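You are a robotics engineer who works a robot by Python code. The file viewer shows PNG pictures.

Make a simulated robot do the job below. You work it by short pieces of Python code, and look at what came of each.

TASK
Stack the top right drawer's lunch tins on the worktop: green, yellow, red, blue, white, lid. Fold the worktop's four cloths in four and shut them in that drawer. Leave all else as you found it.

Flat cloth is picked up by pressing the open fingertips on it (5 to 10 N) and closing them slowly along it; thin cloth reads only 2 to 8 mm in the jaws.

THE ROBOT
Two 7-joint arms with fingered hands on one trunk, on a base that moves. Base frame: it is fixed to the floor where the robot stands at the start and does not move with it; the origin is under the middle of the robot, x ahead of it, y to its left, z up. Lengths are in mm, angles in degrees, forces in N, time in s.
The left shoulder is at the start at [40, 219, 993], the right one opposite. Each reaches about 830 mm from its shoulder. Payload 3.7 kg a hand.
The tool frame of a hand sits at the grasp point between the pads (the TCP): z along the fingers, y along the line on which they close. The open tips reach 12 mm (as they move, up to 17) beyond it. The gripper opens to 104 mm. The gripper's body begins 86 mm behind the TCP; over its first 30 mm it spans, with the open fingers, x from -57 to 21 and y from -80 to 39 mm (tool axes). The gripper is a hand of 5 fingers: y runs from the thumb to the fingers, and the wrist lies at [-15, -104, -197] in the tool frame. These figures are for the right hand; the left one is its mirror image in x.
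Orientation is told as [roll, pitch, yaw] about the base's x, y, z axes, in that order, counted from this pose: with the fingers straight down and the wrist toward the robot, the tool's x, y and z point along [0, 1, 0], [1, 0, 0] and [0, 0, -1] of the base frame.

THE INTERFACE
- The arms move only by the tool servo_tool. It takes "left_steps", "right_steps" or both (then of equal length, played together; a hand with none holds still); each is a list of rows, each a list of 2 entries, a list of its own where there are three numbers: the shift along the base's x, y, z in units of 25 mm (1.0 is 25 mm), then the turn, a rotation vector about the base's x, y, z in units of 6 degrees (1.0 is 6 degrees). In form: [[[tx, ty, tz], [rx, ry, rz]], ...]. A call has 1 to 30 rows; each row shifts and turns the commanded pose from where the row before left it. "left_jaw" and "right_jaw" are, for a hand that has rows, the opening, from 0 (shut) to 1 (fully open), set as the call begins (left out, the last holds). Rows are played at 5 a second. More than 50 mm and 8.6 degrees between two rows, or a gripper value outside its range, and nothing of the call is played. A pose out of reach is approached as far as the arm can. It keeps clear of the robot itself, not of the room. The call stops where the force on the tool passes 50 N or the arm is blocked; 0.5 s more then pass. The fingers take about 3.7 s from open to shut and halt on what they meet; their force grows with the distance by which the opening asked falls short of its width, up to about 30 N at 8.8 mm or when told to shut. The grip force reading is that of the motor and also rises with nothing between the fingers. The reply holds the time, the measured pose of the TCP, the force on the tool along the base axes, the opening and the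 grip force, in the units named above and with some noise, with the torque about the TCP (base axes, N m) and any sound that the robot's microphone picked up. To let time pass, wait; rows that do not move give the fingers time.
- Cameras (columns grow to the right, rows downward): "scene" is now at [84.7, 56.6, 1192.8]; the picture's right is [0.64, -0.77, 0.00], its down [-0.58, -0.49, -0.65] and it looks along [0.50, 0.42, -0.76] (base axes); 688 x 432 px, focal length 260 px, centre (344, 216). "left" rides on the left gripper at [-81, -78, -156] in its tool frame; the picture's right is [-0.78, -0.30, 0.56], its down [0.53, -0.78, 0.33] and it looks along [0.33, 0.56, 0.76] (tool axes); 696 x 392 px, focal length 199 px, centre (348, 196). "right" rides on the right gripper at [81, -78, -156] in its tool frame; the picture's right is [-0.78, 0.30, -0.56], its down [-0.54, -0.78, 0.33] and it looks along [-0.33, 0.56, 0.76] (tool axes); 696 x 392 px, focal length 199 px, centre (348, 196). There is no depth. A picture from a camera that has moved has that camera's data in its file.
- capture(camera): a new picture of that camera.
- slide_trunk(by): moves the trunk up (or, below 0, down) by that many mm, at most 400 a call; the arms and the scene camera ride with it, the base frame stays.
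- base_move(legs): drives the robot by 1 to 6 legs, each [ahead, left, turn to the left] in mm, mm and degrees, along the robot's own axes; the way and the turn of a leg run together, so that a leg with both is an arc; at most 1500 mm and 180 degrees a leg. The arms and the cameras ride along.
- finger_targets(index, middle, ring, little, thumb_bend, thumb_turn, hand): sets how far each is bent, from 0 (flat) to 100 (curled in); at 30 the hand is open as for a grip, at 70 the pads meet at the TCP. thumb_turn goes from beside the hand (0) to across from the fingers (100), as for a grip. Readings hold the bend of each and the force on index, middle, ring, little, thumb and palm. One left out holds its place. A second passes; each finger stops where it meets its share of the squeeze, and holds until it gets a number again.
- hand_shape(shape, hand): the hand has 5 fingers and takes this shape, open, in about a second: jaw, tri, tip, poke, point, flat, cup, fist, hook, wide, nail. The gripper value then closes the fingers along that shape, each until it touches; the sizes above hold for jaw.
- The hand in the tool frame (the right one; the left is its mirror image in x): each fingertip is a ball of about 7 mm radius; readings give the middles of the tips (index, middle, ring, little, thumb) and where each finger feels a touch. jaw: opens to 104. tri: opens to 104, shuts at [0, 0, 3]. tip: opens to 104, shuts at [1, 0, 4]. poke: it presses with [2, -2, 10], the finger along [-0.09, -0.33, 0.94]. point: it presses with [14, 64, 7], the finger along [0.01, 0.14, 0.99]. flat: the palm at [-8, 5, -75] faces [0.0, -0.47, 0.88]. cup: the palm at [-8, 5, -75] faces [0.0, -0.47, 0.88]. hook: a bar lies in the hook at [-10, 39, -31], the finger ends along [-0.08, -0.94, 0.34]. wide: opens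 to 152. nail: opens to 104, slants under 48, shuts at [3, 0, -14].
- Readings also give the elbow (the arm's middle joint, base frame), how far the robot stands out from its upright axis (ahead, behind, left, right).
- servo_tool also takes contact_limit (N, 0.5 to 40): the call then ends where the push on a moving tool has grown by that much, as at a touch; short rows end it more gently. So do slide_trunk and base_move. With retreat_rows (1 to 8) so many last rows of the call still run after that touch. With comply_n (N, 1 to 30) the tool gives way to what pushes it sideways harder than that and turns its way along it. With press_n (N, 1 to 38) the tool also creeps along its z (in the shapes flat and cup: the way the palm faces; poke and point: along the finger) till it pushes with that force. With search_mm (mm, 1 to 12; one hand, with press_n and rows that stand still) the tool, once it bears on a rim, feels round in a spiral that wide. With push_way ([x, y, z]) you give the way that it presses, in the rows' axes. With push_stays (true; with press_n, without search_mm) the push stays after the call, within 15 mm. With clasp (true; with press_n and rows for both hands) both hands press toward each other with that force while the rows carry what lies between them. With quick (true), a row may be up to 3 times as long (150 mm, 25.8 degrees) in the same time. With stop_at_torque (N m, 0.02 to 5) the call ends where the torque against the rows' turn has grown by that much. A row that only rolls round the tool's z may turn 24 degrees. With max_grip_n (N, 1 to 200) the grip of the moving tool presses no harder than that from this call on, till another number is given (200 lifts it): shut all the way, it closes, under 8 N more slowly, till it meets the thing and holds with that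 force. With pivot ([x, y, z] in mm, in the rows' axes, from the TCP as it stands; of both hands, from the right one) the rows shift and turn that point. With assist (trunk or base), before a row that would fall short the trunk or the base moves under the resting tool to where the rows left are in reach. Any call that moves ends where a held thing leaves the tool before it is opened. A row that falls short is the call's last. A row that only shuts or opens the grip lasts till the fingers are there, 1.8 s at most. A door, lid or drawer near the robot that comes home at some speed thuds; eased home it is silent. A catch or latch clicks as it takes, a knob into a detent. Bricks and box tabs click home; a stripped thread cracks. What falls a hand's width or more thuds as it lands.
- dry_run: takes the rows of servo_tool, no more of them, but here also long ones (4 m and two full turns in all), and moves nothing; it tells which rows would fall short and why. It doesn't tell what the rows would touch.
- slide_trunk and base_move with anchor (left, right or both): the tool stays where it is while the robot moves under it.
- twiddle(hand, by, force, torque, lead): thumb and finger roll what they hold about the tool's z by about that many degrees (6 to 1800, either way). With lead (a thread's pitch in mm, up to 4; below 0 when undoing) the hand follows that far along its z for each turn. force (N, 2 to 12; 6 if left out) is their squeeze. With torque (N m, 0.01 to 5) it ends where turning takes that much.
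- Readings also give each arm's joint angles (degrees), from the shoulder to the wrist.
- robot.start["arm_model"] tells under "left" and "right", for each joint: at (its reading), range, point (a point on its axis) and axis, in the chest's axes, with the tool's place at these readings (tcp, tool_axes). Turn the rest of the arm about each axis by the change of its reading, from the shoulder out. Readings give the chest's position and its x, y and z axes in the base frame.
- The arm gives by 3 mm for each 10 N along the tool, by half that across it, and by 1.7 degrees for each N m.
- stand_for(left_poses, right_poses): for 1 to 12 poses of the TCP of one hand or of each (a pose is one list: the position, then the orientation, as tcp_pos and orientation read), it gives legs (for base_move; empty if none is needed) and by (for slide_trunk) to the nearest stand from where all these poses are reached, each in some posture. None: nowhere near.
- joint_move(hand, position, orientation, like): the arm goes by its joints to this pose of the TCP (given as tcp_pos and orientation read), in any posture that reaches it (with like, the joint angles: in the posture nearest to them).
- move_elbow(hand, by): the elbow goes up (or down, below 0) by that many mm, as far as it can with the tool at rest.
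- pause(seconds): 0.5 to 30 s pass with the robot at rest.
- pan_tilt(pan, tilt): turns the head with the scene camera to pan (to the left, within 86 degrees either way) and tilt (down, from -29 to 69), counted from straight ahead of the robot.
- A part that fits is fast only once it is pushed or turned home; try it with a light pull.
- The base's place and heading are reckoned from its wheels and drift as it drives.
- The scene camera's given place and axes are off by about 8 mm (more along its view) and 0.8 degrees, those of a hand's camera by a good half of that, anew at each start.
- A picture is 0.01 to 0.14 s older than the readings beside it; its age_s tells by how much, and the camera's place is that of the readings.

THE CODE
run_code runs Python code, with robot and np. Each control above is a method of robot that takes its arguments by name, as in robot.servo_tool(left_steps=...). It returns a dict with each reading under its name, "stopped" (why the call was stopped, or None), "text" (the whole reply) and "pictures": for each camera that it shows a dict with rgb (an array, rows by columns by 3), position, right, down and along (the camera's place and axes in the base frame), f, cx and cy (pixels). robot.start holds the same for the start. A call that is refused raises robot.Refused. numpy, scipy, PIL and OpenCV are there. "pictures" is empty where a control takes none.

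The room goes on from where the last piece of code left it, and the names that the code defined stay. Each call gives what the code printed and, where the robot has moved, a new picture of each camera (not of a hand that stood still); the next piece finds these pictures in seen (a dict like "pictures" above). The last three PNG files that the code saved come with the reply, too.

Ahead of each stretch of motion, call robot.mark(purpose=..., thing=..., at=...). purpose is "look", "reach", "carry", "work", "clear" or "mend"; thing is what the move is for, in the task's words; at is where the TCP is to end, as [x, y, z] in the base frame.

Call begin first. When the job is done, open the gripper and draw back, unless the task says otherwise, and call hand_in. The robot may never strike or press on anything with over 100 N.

Request:
begin()

```text
The code runs in /workdir/runs/start0.
clock: 0.0
left_tcp_pos: [269.3, 407.8, 940.7]
left_orientation: [0.2, -0.3, -0.4]
left_force: [0.0, 0.0, 0.0]
left_ft_torque: [0.0, 0.0, 0.0]
left_opening: 103.6
left_finger_force: 0.1
left_shape: jaw
left_bend: [30.0, 30.0, 30.0, 30.0, 30.0, 97.0]
left_finger forces: [0.0, 0.1, 0.0, 0.1, 0.0, 0.1]
left_fingertips: [[-5.7, 58.4, 3.4], [11.8, 59.3, 4.3], [27.8, 59.8, 0.0], [43.1, 57.7, -19.1], [0.4, -59.8, 1.8]]
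left_joint angles: [-48.3, 71.2, 96.1, 133.7, 96.1, -98.4, 24.7]
left_elbow: [-23.9, 525.9, 939.0]
right_tcp_pos: [423.8, 16.3, 1006.5]
right_orientation: [-0.2, 0.1, 0.1]
right_force: [0.0, 0.0, 0.0]
right_ft_torque: [0.0, 0.0, 0.0]
right_opening: 103.7
right_finger_force: 0.1
right_shape: jaw
right_bend: [30.0, 30.0, 30.0, 30.0, 30.0, 97.0]
right_finger forces: [0.0, 0.0, 0.0, 0.0, 0.0, 0.0]
right_fingertips: [[5.9, 58.1, 2.5], [-10.9, 59.1, 4.9], [-28.3, 60.2, 0.2], [-42.5, 57.3, -19.6], [0.2, -58.8, 1.6]]
right_joint angles: [116.0, 15.6, -77.5, 102.6, -98.3, 101.4, -95.1]
right_elbow: [317.0, -286.0, 1134.1]
trunk travel left (down, up): [-230.0, 241.0]
robot x, y, heading: [-1.6, -7.4, 0.1]
stands out: [500.0, 430.0, 590.0, 350.0]
chest position: [0.1, 2.1, 992.7]
chest axes: [[1.0, 0.0, 0.0], [0.0, 1.0, -0.0019], [0.0, 0.0019, 1.0]]
head pan, tilt: [40.1, 49.3]
at 0 s; pictures: scene, right, left
```

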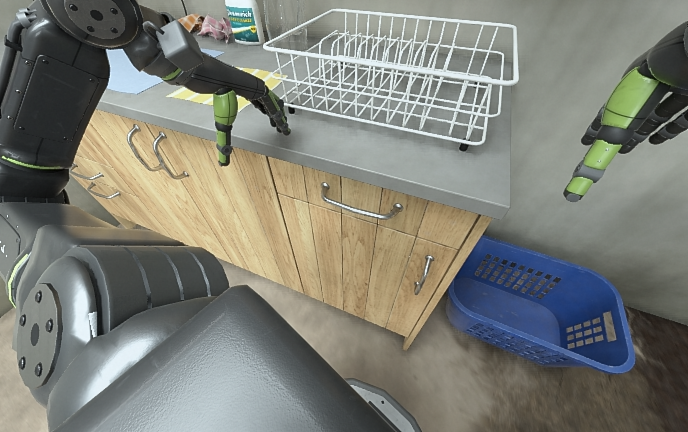

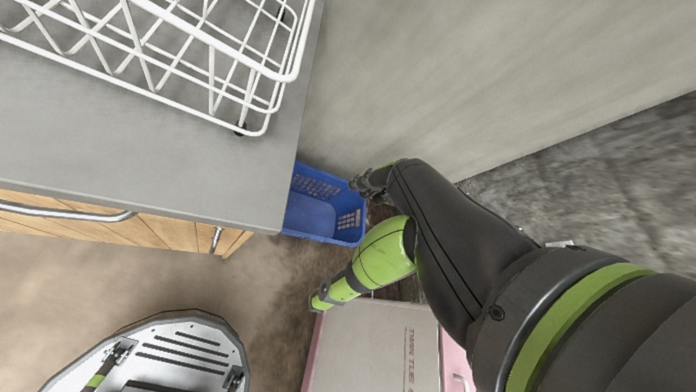

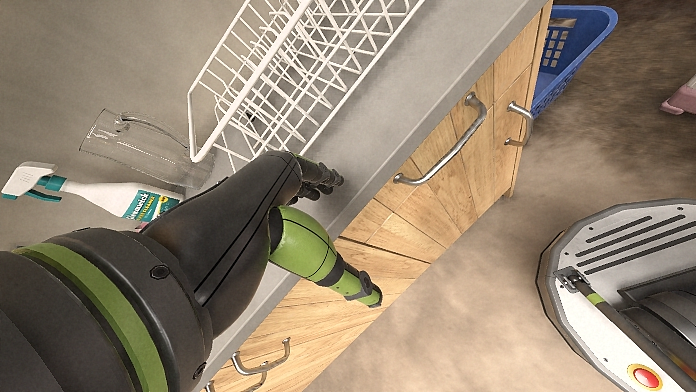

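```python
import numpy as np, json
from PIL import Image
s=robot.start
print(s.keys())
for k,v in s.items():
    if k not in('pictures','text','arm_model'): print(k,v)
for c,p in s['pictures'].items():
    print(c,{k:(v if k!='rgb' else v.shape) for k,v in p.items()})
print(json.dumps(s['arm_model'],default=lambda o:np.array(o).tolist()))
print([m for m in dir(robot) if not m.startswith('_')])
Image.fromarray(s['pictures']['scene']['rgb']).resize((1376,864),Image.LANCZOS).save('s0.png')
```

```text
dict_keys(['stopped', 'text', 'clock', 'left_tcp_pos', 'left_orientation', 'left_force', 'left_ft_torque', 'left_opening', 'left_finger_force', 'left_shape', 'left_bend', 'left_finger forces', 'left_fingertips', 'left_joint angles', 'left_elbow', 'right_tcp_pos', 'right_orientation', 'right_force', 'right_ft_torque', 'right_opening', 'right_finger_force', 'right_shape', 'right_bend', 'right_finger forces', 'right_fingertips', 'right_joint angles', 'right_elbow', 'trunk travel left (down, up)', 'robot x, y, heading', 'stands out', 'chest position', 'chest axes', 'head pan, tilt', 'pictures', 'arm_model'])
stopped None
clock 0.0
left_tcp_pos [269.3, 407.8, 940.7]
left_orientation [0.2, -0.3, -0.4]
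left_force [0.0, 0.0, 0.0]
left_ft_torque [0.0, 0.0, 0.0]
left_opening 103.6
left_finger_force 0.1
left_shape jaw
left_bend [30.0, 30.0, 30.0, 30.0, 30.0, 97.0]
left_finger forces [0.0, 0.1, 0.0, 0.1, 0.0, 0.1]
left_fingertips [[-5.7, 58.4, 3.4], [11.8, 59.3, 4.3], [27.8, 59.8, 0.0], [43.1, 57.7, -19.1], [0.4, -59.8, 1.8]]
left_joint angles [-48.3, 71.2, 96.1, 133.7, 96.1, -98.4, 24.7]
left_elbow [-23.9, 525.9, 939.0]
right_tcp_pos [423.8, 16.3, 1006.5]
right_orientation [-0.2, 0.1, 0.1]
right_force [0.0, 0.0, 0.0]
right_ft_torque [0.0, 0.0, 0.0]
right_opening 103.7
right_finger_force 0.1
right_shape jaw
right_bend [30.0, 30.0, 30.0, 30.0, 30.0, 97.0]
right_finger forces [0.0, 0.0, 0.0, 0.0, 0.0, 0.0]
right_fingertips [[5.9, 58.1, 2.5], [-10.9, 59.1, 4.9], [-28.3, 60.2, 0.2], [-42.5, 57.3, -19.6], [0.2, -58.8, 1.6]]
right_joint angles [116.0, 15.6, -77.5, 102.6, -98.3, 101.4, -95.1]
right_elbow [317.0, -286.0, 1134.1]
trunk travel left (down, up) [-230.0, 241.0]
robot x, y, heading [-1.6, -7.4, 0.1]
stands out [500.0, 430.0, 590.0, 350.0]
chest position [0.1, 2.1, 992.7]
chest axes [[1.0, 0.0, 0.0], [0.0, 1.0, -0.0019], [0.0, 0.0019, 1.0]]
head pan, tilt [40.1, 49.3]
scene {'position': array([  84.7,   56.6, 1192.8]), 'right': array([ 0.6435, -0.7654,  0.0014]), 'down': array([-0.5805, -0.4893, -0.6509]), 'along': array([ 0.4989,  0.418 , -0.7592]), 'f': 260.1, 'cx': 344.0, 'cy': 216.0, 'age_s': 0.068, 'rgb': (432, 688, 3)}
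right {'position': array([ 345.8,   97.9, 1162.5]), 'right': array([ 0.3   , -0.774 ,  0.5575]), 'down': array([-0.7762, -0.5378, -0.3292]), 'along': array([ 0.5547, -0.3339, -0.7621]), 'f': 199.4, 'cx': 348.0, 'cy': 196.0, 'age_s': 0.094, 'rgb': (392, 696, 3)}
left {'position': array([ 189.2,  326.5, 1095.3]), 'right': array([-0.2984, -0.7713, -0.5621]), 'down': array([-0.7719,  0.5414, -0.3331]), 'along': array([ 0.5613,  0.3345, -0.757 ]), 'f': 199.4, 'cx': 348.0, 'cy': 196.0, 'age_s': 0.076, 'rgb': (392, 696, 3)}
{"left": {"at": [-48.3, 71.19, 96.12, 133.68, 96.08, -98.42, 24.72], "range": [[-66.0, 170.0], [-23.0, 147.0], [-147.0, 147.0], [2.0, 144.0], [-164.0, 164.0], [-115.0, 115.0], [-172.0, 172.0]], "point": [[40.0, 148.7, 0.9], [40.0, 217.3, 1.0], [17.1, 307.4, -19.2], [-23.7, 524.0, -52.3], [39.9, 502.5, 16.0], [164.0, 418.2, 146.9], [197.3, 418.4, 103.2]], "axis": [[0.0, -1.0, -0.0019], [0.6653, 0.0014, -0.7466], [0.2407, -0.947, 0.2127], [0.7369, 0.0357, -0.6751], [-0.6231, 0.4231, -0.6578], [-0.3387, -0.9041, -0.2606], [-0.6061, -0.0022, 0.7954]], "slides": [false, false, false, false, false, false, false], "tcp": [269.4, 404.1, -49.9], "tool_axes": [[0.0068, 0.9999, 0.0079], [1.0, -0.0068, 0.0054], [0.0054, 0.0078, -1.0]]}, "right": {"at": [116.03, 15.6, -77.53, 102.63, -98.28, 101.41, -95.1], "range": [[-66.0, 170.0], [-23.0, 147.0], [-147.0, 147.0], [2.0, 144.0], [-164.0, 164.0], [-115.0, 115.0], [-172.0, 172.0]], "point": [[40.0, -152.5, 0.3], [40.0, -221.0, 0.2], [122.3, -246.7, 40.3], [317.3, -287.8, 140.3], [330.0, -197.5, 169.7], [319.8, -3.1, 211.8], [352.8, -3.0, 167.8]], "axis": [[0.0, -1.0, -0.0019], [0.4389, 0.0017, -0.8986], [0.8655, -0.2697, 0.4222], [-0.4807, -0.2096, 0.8515], [-0.0515, 0.9761, 0.2112], [-0.797, 0.0873, -0.5976], [0.6001, 0.0022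, -0.7999]], "slides": [false, false, false, false, false, false, false], "tcp": [423.7, 12.3, 14.3], "tool_axes": [[-0.0026, 1.0, 0.0007], [1.0, 0.0026, -0.0022], [-0.0022, 0.0007, -1.0]]}}
['Refused', 'start']
at 0 s; pictures: s0.png
```

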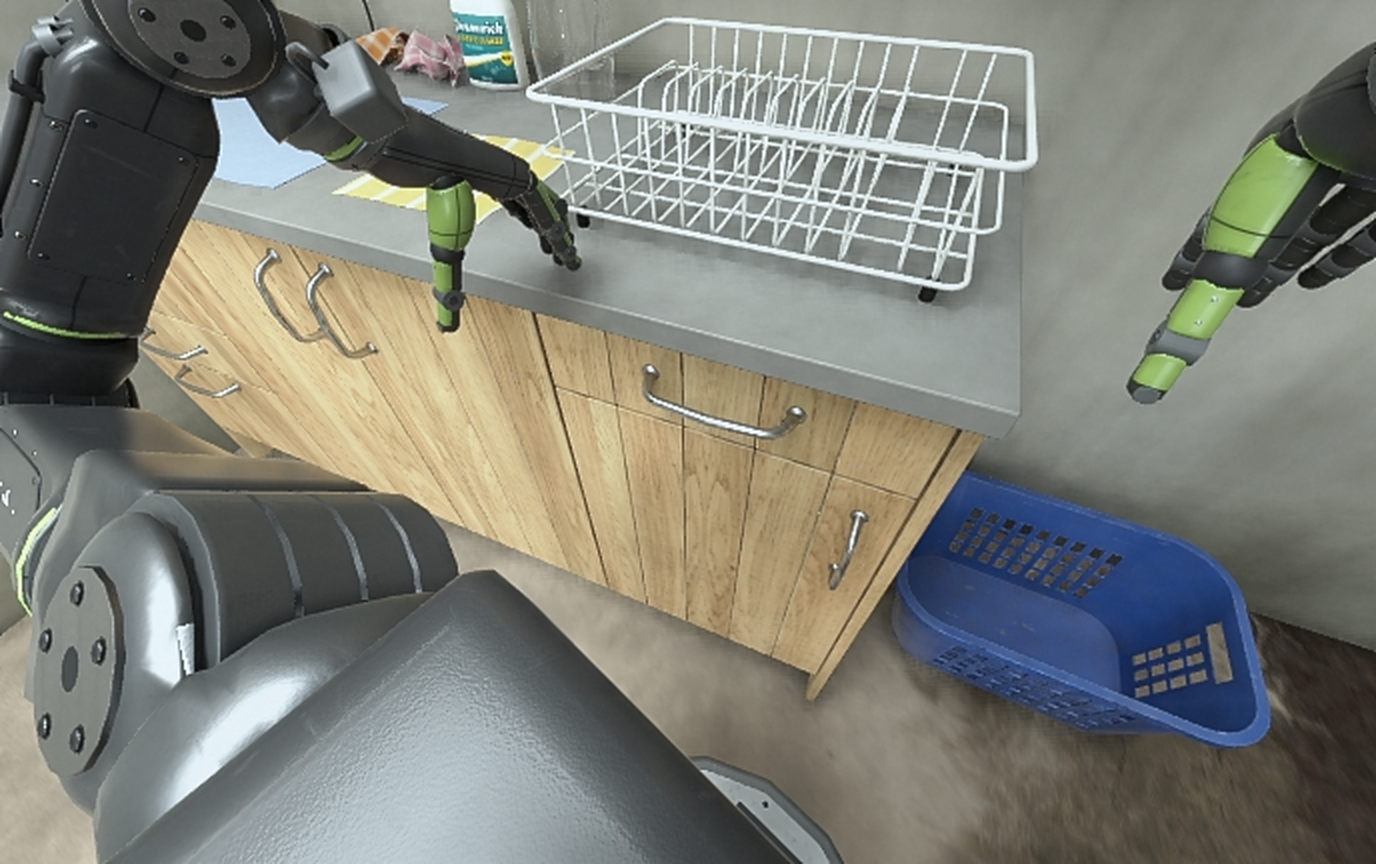

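```python
import cv2, pickle
from scipy.spatial.transform import Rotation as Rot
np.set_printoptions(precision=1,suppress=True,linewidth=160)
def ray(p,u,v):
    d=np.array(p['along'])+np.array(p['right'])*(u-p['cx'])/p['f']+np.array(p['down'])*(v-p['cy'])/p['f']
    return np.array(p['position'],float),d/np.linalg.norm(d)
def onz(p,u,v,z):
    o,d=ray(p,u,v); return o+d*(z-o[2])/d[2]
def proj(p,X):
    d=np.array(X,float)-np.array(p['position']); z=d@np.array(p['along'])
    return np.array([p['cx']+p['f']*(d@np.array(p['right']))/z,p['cy']+p['f']*(d@np.array(p['down']))/z])
def tri(*obs):
    A=np.zeros((3,3));b=np.zeros(3);rs=[]
    for p,u,v in obs:
        o,d=ray(p,u,v);M=np.eye(3)-np.outer(d,d);A+=M;b+=M@o;rs.append((o,d))
    X=np.linalg.solve(A,b)
    return X,np.array([np.linalg.norm(np.cross(X-o,d)) for o,d in rs])
def crop(p,box,name,k=4,grid=20):
    x0,y0,x1,y1=box
    im=np.array(Image.fromarray(p['rgb']).crop(box).resize(((x1-x0)*k,(y1-y0)*k),Image.BICUBIC))
    if grid:
        for x in range((x0//grid+1)*grid,x1,grid):
            cv2.line(im,((x-x0)*k,0),((x-x0)*k,8),(255,0,0),1);cv2.putText(im,str(x),((x-x0)*k-12,20),0,0.4,(255,0,0),1)
        for y in range((y0//grid+1)*grid,y1,grid):
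            cv2.line(im,(0,(y-y0)*k),(8,(y-y0)*k),(255,0,0),1);cv2.putText(im,str(y),(10,(y-y0)*k+4),0,0.4,(255,0,0),1)
    Image.fromarray(im).save(name)
P0=s['pictures']
S,R,L=P0['scene'],P0['right'],P0['left']
print('corner',tri((S,509.5,207),(R,281,230)))
print('hl',tri((S,325,186),(L,398,179)))
print('hr',tri((S,398,207),(L,470,98),(R,133,213)))
print('door h top',tri((S,430,258),(L,511,106),(R,218,229)))
print('rack foot',tri((S,464,148),(R,241,134)))
print('cab foot',tri((S,405,349),(L,511,197)))
Image.fromarray(L['rgb']).resize((1392,784),Image.LANCZOS).save('l0.png')
Image.fromarray(R['rgb']).resize((1392,784),Image.LANCZOS).save('r0.png')
```

```text
corner (array([424.8,  47.6, 920.4]), array([10.4, 10.4]))
hl (array([377.5, 358.2, 803. ]), array([2.3, 2.3]))
hr (array([396.2, 203.4, 833.3]), array([13.9, 11.4, 11.6]))
door h top (array([441. , 119.5, 691.2]), array([13.2,  2.2, 11.5]))
rack foot (array([491.8, 147.2, 941.3]), array([7.8, 7.8]))
cab foot (array([493. ,  43.6, -76.8]), array([2.2, 2.2]))
at 0 s; pictures: l0.png, r0.png
```

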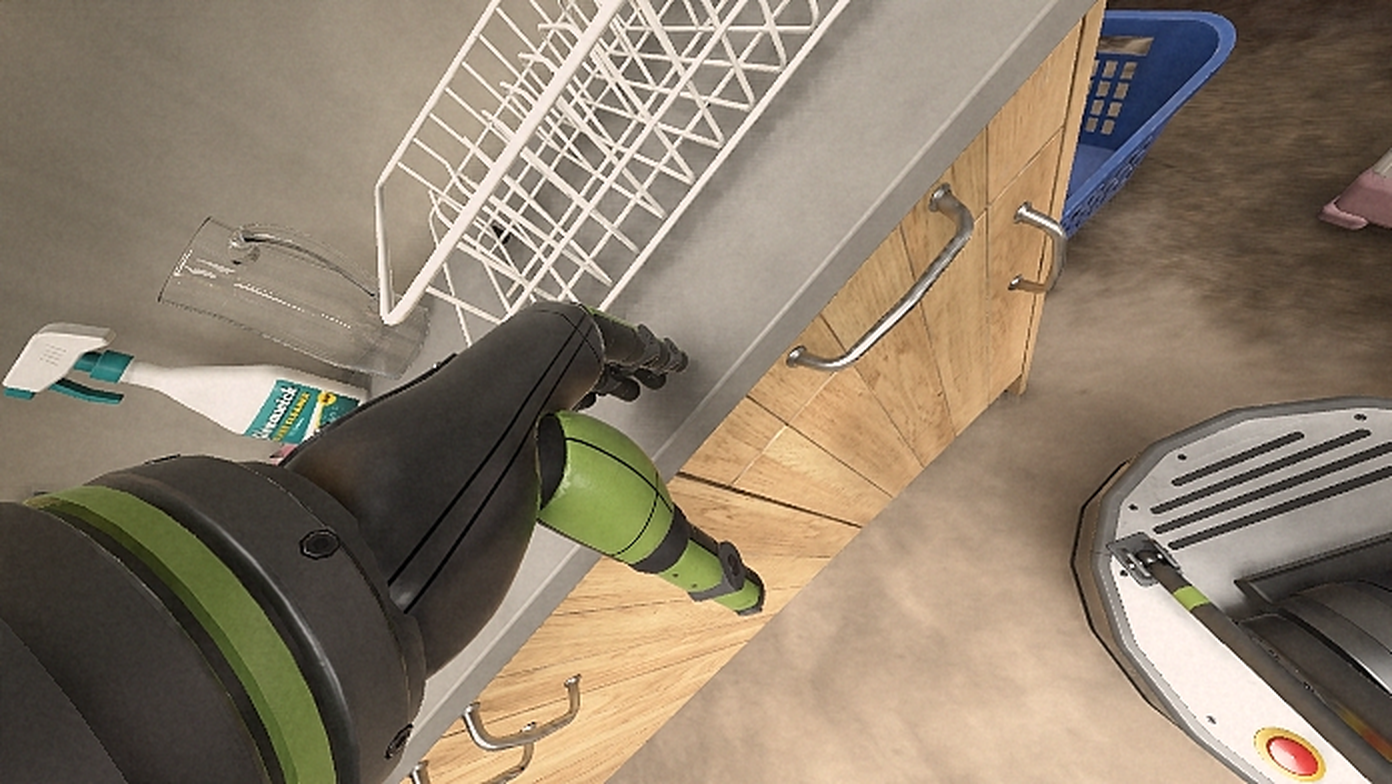

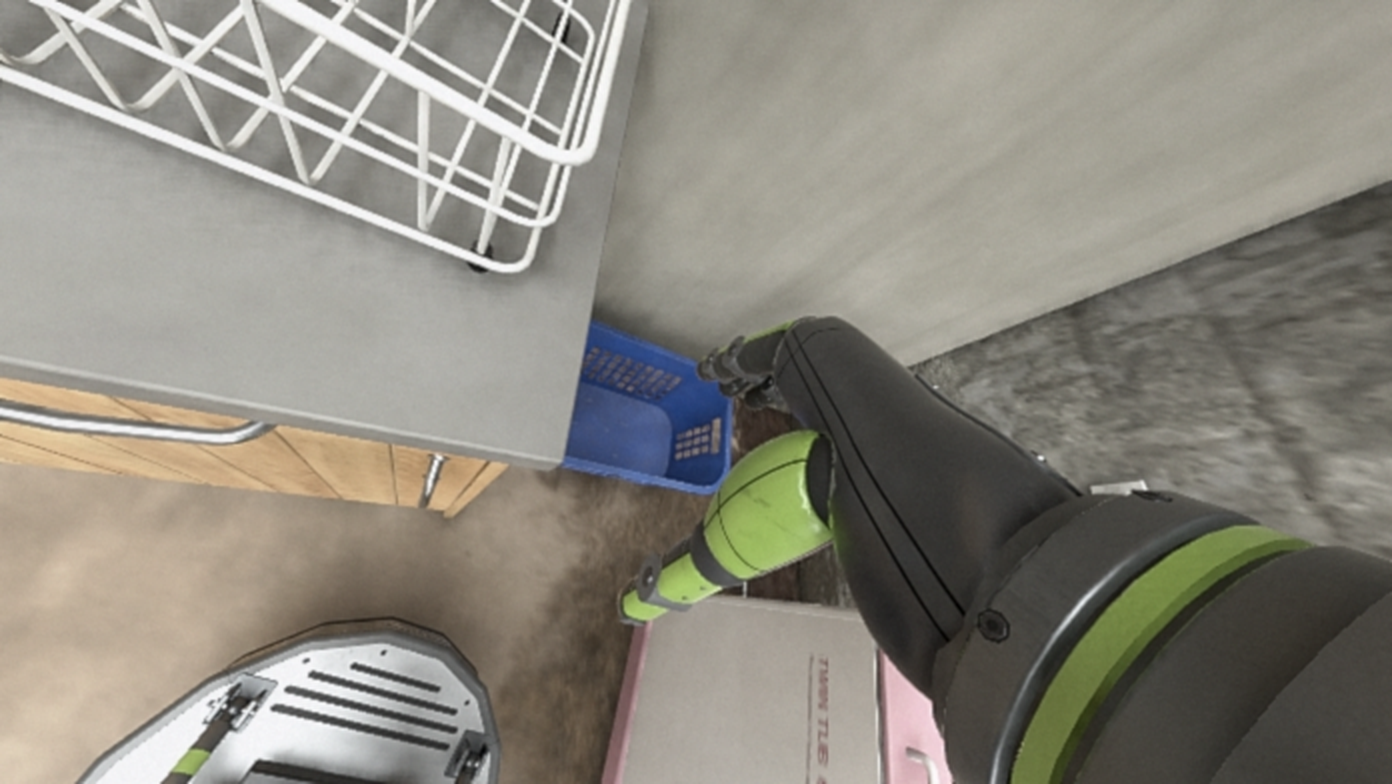

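```python
for z in (860,880,900):
    print(z,'S edge',onz(S,509.5,207,z),onz(S,300,154.5,z),onz(S,100,102,z),'R',onz(R,281,230,z),onz(R,0,179,z),onz(R,324,10,z))
robot.mark(purpose="look",thing="worktop with the cloths",at=[269,408,941])
r=robot.pan_tilt(pan=75,tilt=30)
print(r['text'])
```

```text
860 S edge [504.6  33.  860. ] [374.5 421.1 860. ] [ 189.5 1002.3  860. ] R [442.5  48.1 860. ] [363.  286.2 860. ] [1065.7  249.1  860. ]
880 S edge [479.4  34.5 880. ] [357.1 399.2 880. ] [183.2 945.5 880. ] R [436.1  51.4 880. ] [361.9 273.8 880. ] [1018.1  239.1  880. ]
900 S edge [454.2  35.9 900. ] [339.7 377.3 900. ] [176.9 888.7 900. ] R [429.7  54.7 900. ] [360.8 261.3 900. ] [970.5 229.1 900. ]
clock: 1.4
left_tcp_pos: [269.2, 407.3, 940.7]
left_orientation: [0.2, -0.3, -0.4]
left_force: [0.2, 0.1, 0.1]
left_ft_torque: [-0.02, 0.04, -0.01]
left_opening: 103.6
left_finger_force: 0.1
left_shape: jaw
left_bend: [30.0, 30.0, 30.0, 30.0, 30.0, 97.0]
left_finger forces: [0.0, 0.1, 0.1, 0.0, 0.0, 0.0]
left_fingertips: [[-5.7, 58.4, 3.4], [11.8, 59.3, 4.3], [27.8, 59.8, 0.0], [43.1, 57.7, -19.1], [0.4, -59.8, 1.8]]
left_joint angles: [-48.3, 71.2, 96.1, 133.7, 96.1, -98.4, 24.8]
left_elbow: [-23.9, 525.9, 939.0]
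right_tcp_pos: [423.7, 15.9, 1007.0]
right_orientation: [-0.2, 0.1, 0.1]
right_force: [0.1, 0.0, 0.0]
right_ft_torque: [0.0, 0.02, 0.0]
right_opening: 103.7
right_finger_force: 0.0
right_shape: jaw
right_bend: [30.0, 30.0, 30.0, 30.0, 30.0, 97.0]
right_finger forces: [0.0, 0.0, 0.1, 0.1, 0.0, 0.0]
right_fingertips: [[5.9, 58.1, 2.5], [-10.9, 59.1, 4.9], [-28.3, 60.2, 0.2], [-42.5, 57.3, -19.6], [0.2, -58.8, 1.6]]
right_joint angles: [116.1, 15.6, -77.5, 102.6, -98.2, 101.5, -95.2]
right_elbow: [317.0, -286.0, 1134.1]
trunk travel left (down, up): [-230.0, 241.0]
robot x, y, heading: [-1.6, -7.4, 0.1]
stands out: [500.0, 430.0, 590.0, 350.0]
chest position: [0.1, 2.1, 992.7]
chest axes: [[1.0, 0.0, 0.0], [0.0, 1.0, -0.0019], [0.0, 0.0019, 1.0]]
head pan, tilt: [75.0, 30.0]
at 1 s; pictures: scene
```

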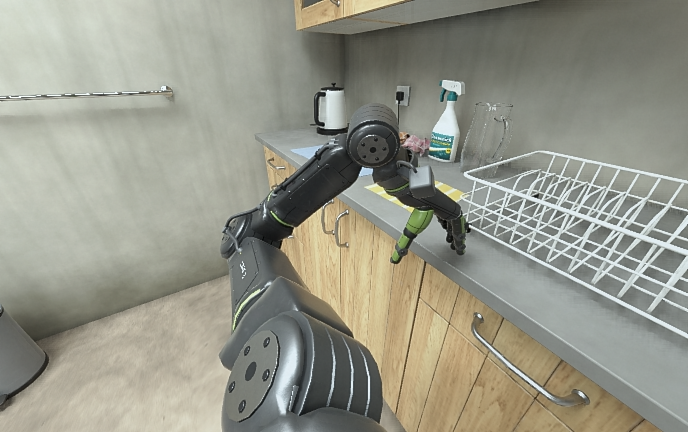

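```python
S1=seen['scene']
Image.fromarray(S1['rgb']).resize((1376,864),Image.LANCZOS).save('s1.png')
robot.mark(purpose="look",thing="free floor round the robot",at=[269,408,941])
r=robot.pan_tilt(pan=-75,tilt=40)
```

```text
at 4 s; pictures: scene, s1.png
```

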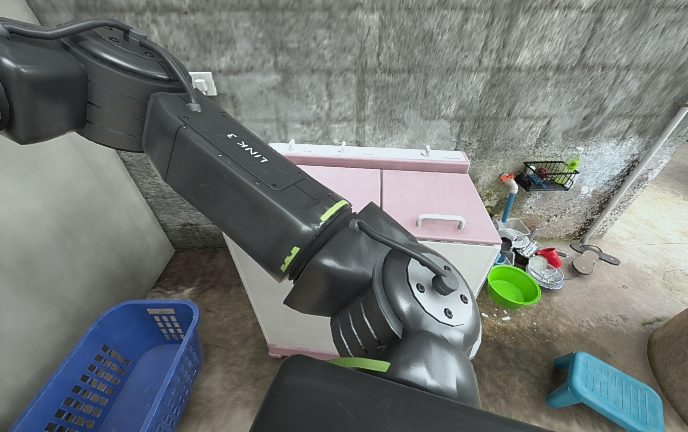

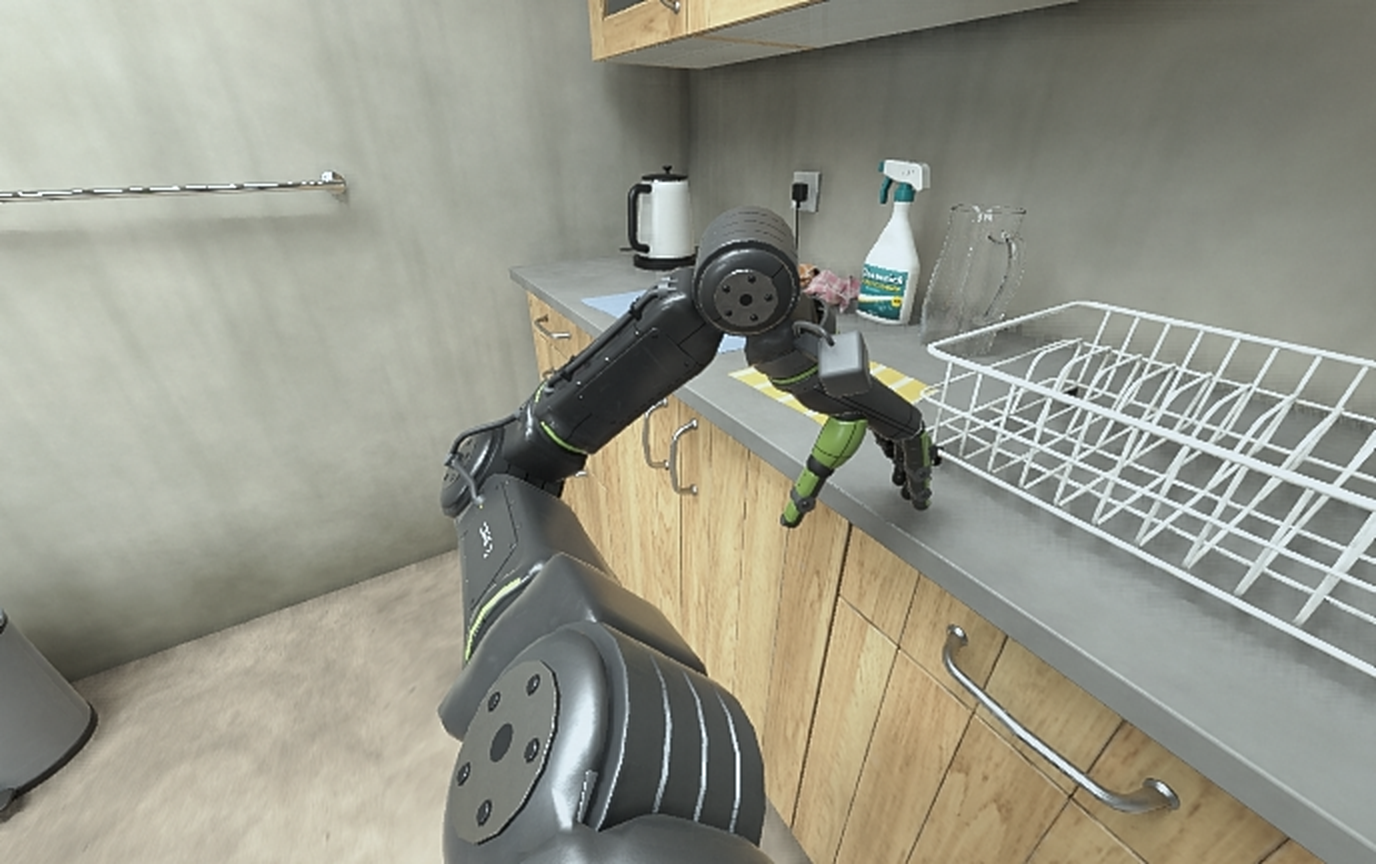

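```python
S2=seen['scene']
print('washer foot',onz(S2,270,357,0),onz(S2,340,362,0),'stool',onz(S2,550,405,0),'basket',onz(S2,200,370,0))
print('bin',onz(S1,47,360,0),'wall floor',onz(S1,50,336,0),onz(S1,225,275,0))
for z in (0,150,250): print('base',z,onz(R,185,310,z),onz(L,535,275,z),onz(L,650,199,z))
for z in (870,890,910):
    e=[onz(S1,255,134,z),onz(S1,450,265,z),onz(S1,687,422,z)]
    print(z,e,np.degrees(np.arctan2(*(e[0]-e[2])[[1,0]]))-90)
    print('   yellow',onz(S1,365,187,z),'blue',onz(S1,291,150,z),'pink',onz(S1,420,155,z),'bottle',onz(S1,442,162,z),'jug',onz(S1,480,176,z),'kettle',onz(S1,330,134,z))
crop(S,(280,130,530,330),'a.png',5)
crop(L,(320,0,620,260),'b.png',4)
```

```text
washer foot [ 481.5 -467.7    0. ] [ 179.  -527.4    0. ] stool [-649.  -587.9    0. ] basket [ 743.5 -343.6    0. ]
bin [-1138.7  1175.1     0. ] wall floor [-1212.2  1327.      0. ] [-386.1 1577.5    0. ]
base 0 [234.8  90.7   0. ] [170.4 191.7   0. ] [ 255.6 -233.9    0. ]
base 150 [249.1  91.7 150. ] [172.9 210.1 150. ] [ 246.5 -157.2  150. ]
base 250 [258.6  92.3 250. ] [174.7 222.4 250. ] [ 240.4 -106.   250. ]
870 [array([ -53.9, 1759.5,  870. ]), array([362.2, 438.2, 870. ]), array([462.3, 130.9, 870. ])] 17.585313405404023
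   yellow [322.8 856.4 870. ] blue [ 122.3 1364.9  870. ] pink [ 682.2 1132.   870. ] bottle [ 722.2 1019.   870. ] jug [765.7 841.5 870. ] kettle [ 375.8 1645.   870. ]
890 [array([ -48.2, 1665.7,  890. ]), array([344.3, 419. , 890. ]), array([438.8, 129.1, 890. ])] 17.585313405404023
   yellow [307.2 813.6 890. ] blue [ 118.  1293.3  890. ] pink [ 646.2 1073.6  890. ] bottle [684. 967. 890.] jug [725.  799.5 890. ] kettle [ 357.2 1557.6  890. ]
910 [array([ -42.6, 1571.8,  910. ]), array([326.4, 399.8, 910. ]), array([415.2, 127.2, 910. ])] 17.58531340540401
   yellow [291.5 770.7 910. ] blue [ 113.7 1221.8  910. ] pink [ 610.3 1015.2  910. ] bottle [645.8 915.  910. ] jug [684.3 757.5 910. ] kettle [ 338.6 1470.2  910. ]
at 4 s; pictures: a.png, b.png
```

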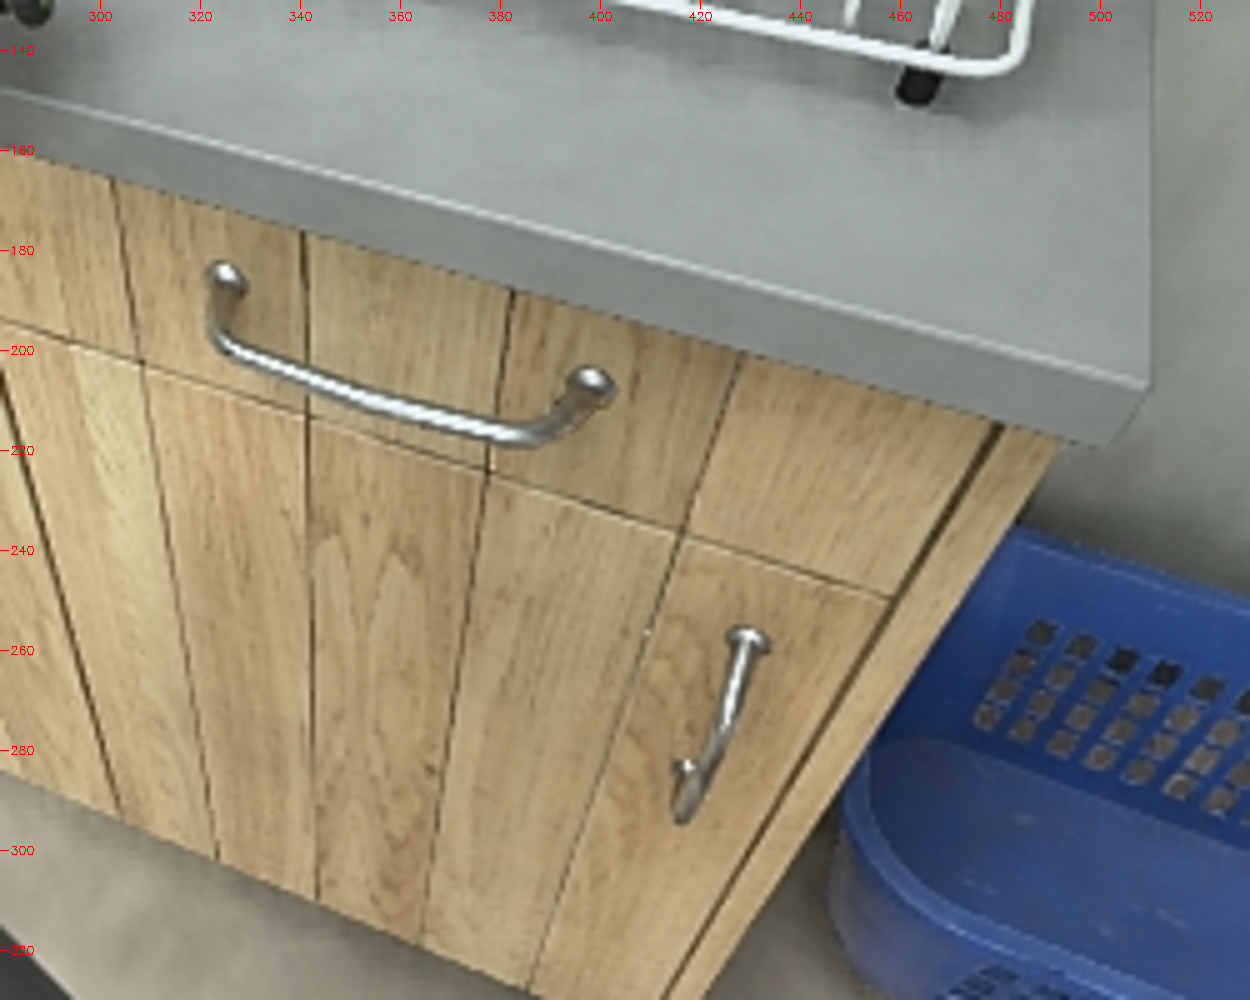

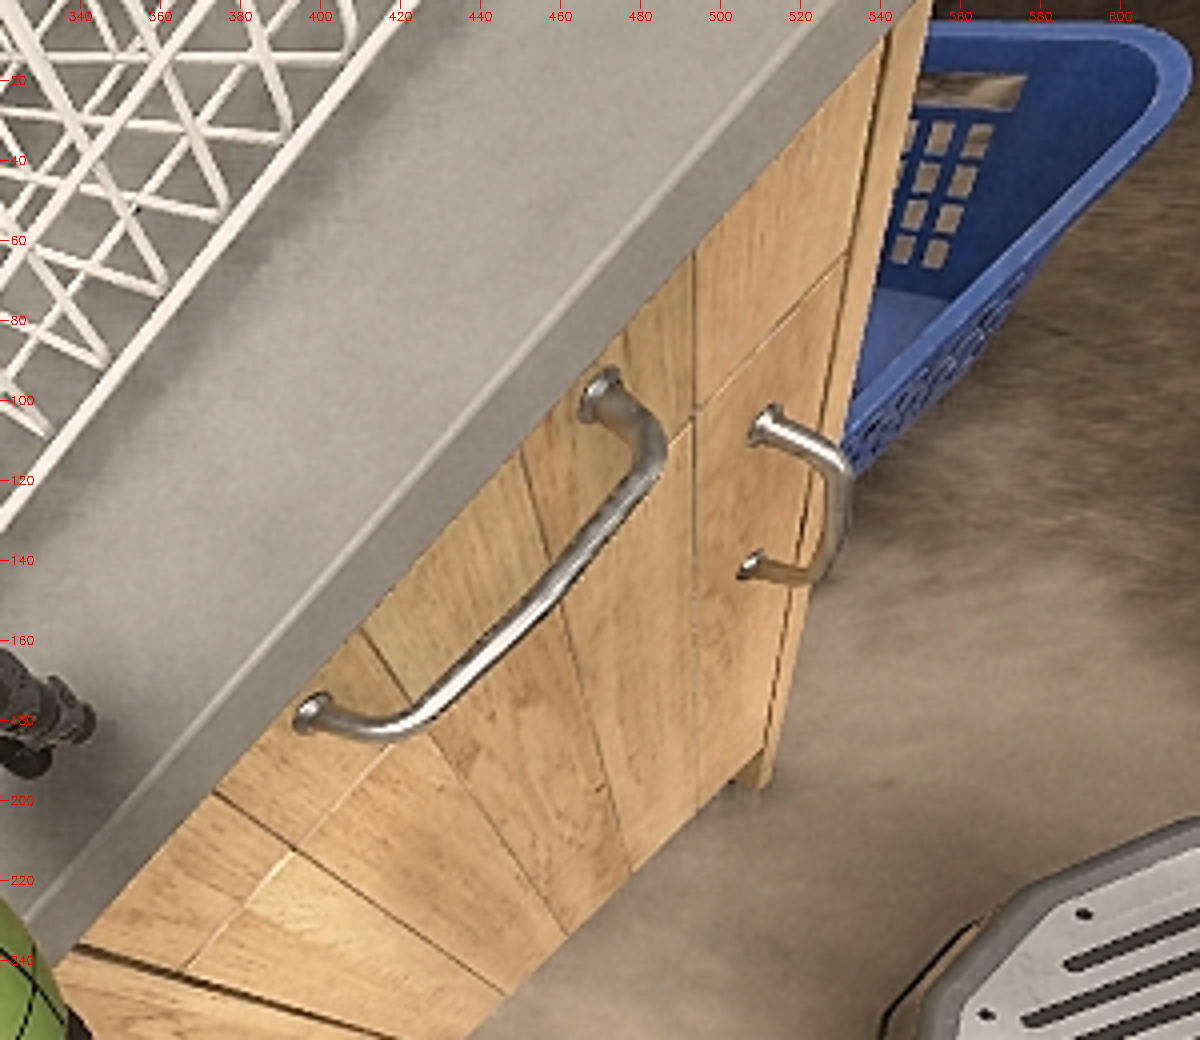

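```python
TH=17.6
def Rz(a): return Rot.from_euler('z',a,degrees=True).as_matrix()
def Ry(a): return Rot.from_euler('y',a,degrees=True).as_matrix()
def Rx(a): return Rot.from_euler('x',a,degrees=True).as_matrix()
R0=np.array([[0,1,0],[1,0,0],[0,0,-1]],float).T
CW=Rz(TH)
def W(p): return CW@np.array(p,float)      # counter frame -> base frame
def C(p): return CW.T@np.array(p,float)
def o2R(o): return Rot.from_euler('xyz',o,degrees=True).as_matrix()@R0
def R2o(Rm): return Rot.from_matrix(Rm@R0.T).as_euler('xyz',degrees=True)
ST={}
LOG=[]
def upd(r):
    for k,v in r.items():
        if k not in('pictures','text'): ST[k]=v
    return r
upd(r)
def pose(h):  # in counter frame
    return C(ST[h+'_tcp_pos']),CW.T@o2R(ST[h+'_orientation'])
def show(r=None,hands=('left','right')):
    if r is not None:
        upd(r)
        if r.get('stopped'): print('STOPPED:',r['stopped'])
        for l in r['text'].split('\n'):
            if l.split(':')[0] not in KNOWN: print('  *',l)
    for h in hands:
        p,Rm=pose(h)
        print(h,'p',p,'o',R2o(Rm),'F',C(ST[h+'_force']),'open',ST[h+'_opening'],'gf',ST[h+'_finger_force'],'ff',ST[h+'_finger forces'],'q',np.array(ST[h+'_joint angles']).round(),'elb',C(ST[h+'_elbow']).round())
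    b=ST['robot x, y, heading']
    print('base',C([b[0],b[1],0])[:2],round(b[2]-TH,1),'chest',C(ST['chest position']),'t',ST['clock'])
KNOWN=set(s.keys())
def cc(p):  # camera dict into counter frame
    q=dict(p)
    for k in('position','right','down','along'): q[k]=C(p[k])
    return q
def mark(purpose,thing,at): robot.mark(purpose=purpose,thing=thing,at=[float(x) for x in W(at)])
def drive(u,v,head=0,**kw):
    b=ST['robot x, y, heading']
    d=Rz(-b[2])@(W([u,v,0])-np.array([b[0],b[1],0]))
    return robot.base_move(legs=[[float(d[0]),float(d[1]),float(TH+head-b[2])]],**kw)
robot.mark(purpose="reach",thing="top right drawer",at=[float(x) for x in W([380,570,1186])])
r=robot.slide_trunk(by=180); show(r)
r=drive(-40,560); show(r)
r=robot.pan_tilt(pan=10,tilt=35); upd(r)
```

```text
left p [ 380.9  307.2 1119.8] o [  0.2  -0.2 -18. ] F [-0.6 -0.2 -0.6] open 103.6 gf 0.1 ff [0.1, 0.0, 0.0, 0.1, 0.0, 0.0] q [-49.  71.  96. 134.  96. -98.  25.] elb [ 136.  509. 1119.]
right p [ 409.3 -112.5 1185.4] o [ -0.2   0.2 -17.5] F [ 0.  -0.3  0.1] open 103.7 gf 0.0 ff [0.1, 0.1, 0.1, 0.0, 0.0, 0.1] q [116.  16. -78. 103. -98. 102. -95.] elb [ 217. -368. 1313.]
base [-3.8 -6.6] -17.5 chest [   1.5    1.7 1172.5] t 6.9
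left p [ 153.5  959.4 1120.1] o [ 0.1 -0.3 -1.3] F [-0.2 -0.3 -0.1] open 103.6 gf 0.0 ff [0.0, 0.0, 0.1, 0.1, 0.0, 0.1] q [-49.  71.  96. 134.  96. -98.  25.] elb [-138. 1082. 1119.]
right p [ 301.1  565.5 1186.3] o [-0.3  0.2 -0.8] F [-0.1  0.   0.2] open 103.7 gf 0.1 ff [0.0, 0.0, 0.1, 0.1, 0.1, 0.0] q [116.  15. -77. 102. -98. 102. -95.] elb [ 189.  265. 1313.]
base [-125.9  558.7] -1.1 chest [-122.7  558.  1172.8] t 10.9
at 13 s; pictures: scene, right, left
```

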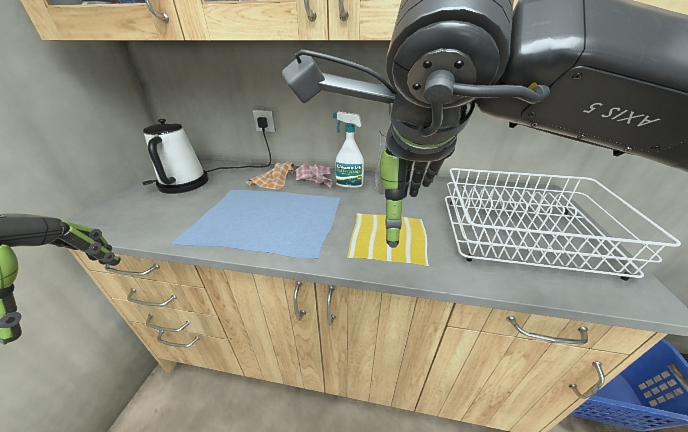

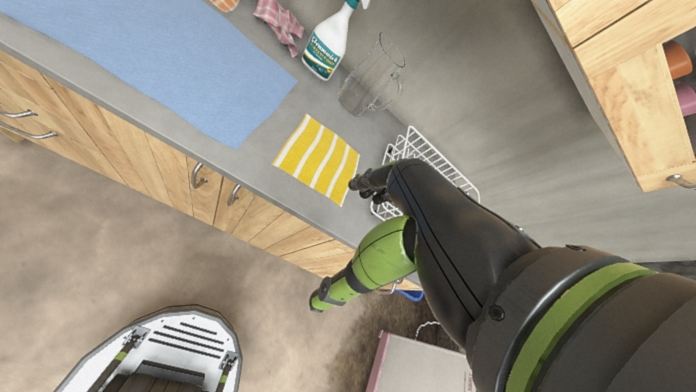

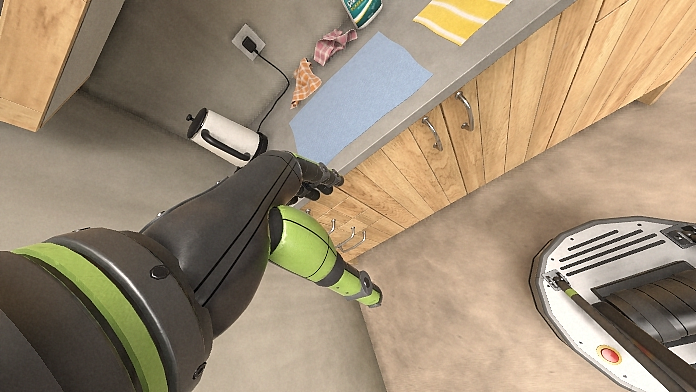

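```python
PA={k:cc(v) for k,v in seen.items()}
crop(PA['scene'],(140,100,460,290),'a.png',4)
crop(PA['right'],(150,0,430,230),'b.png',4)
crop(PA['left'],(260,0,540,200),'c.png',4)
```

```text
at 13 s; pictures: a.png, b.png, c.png
```

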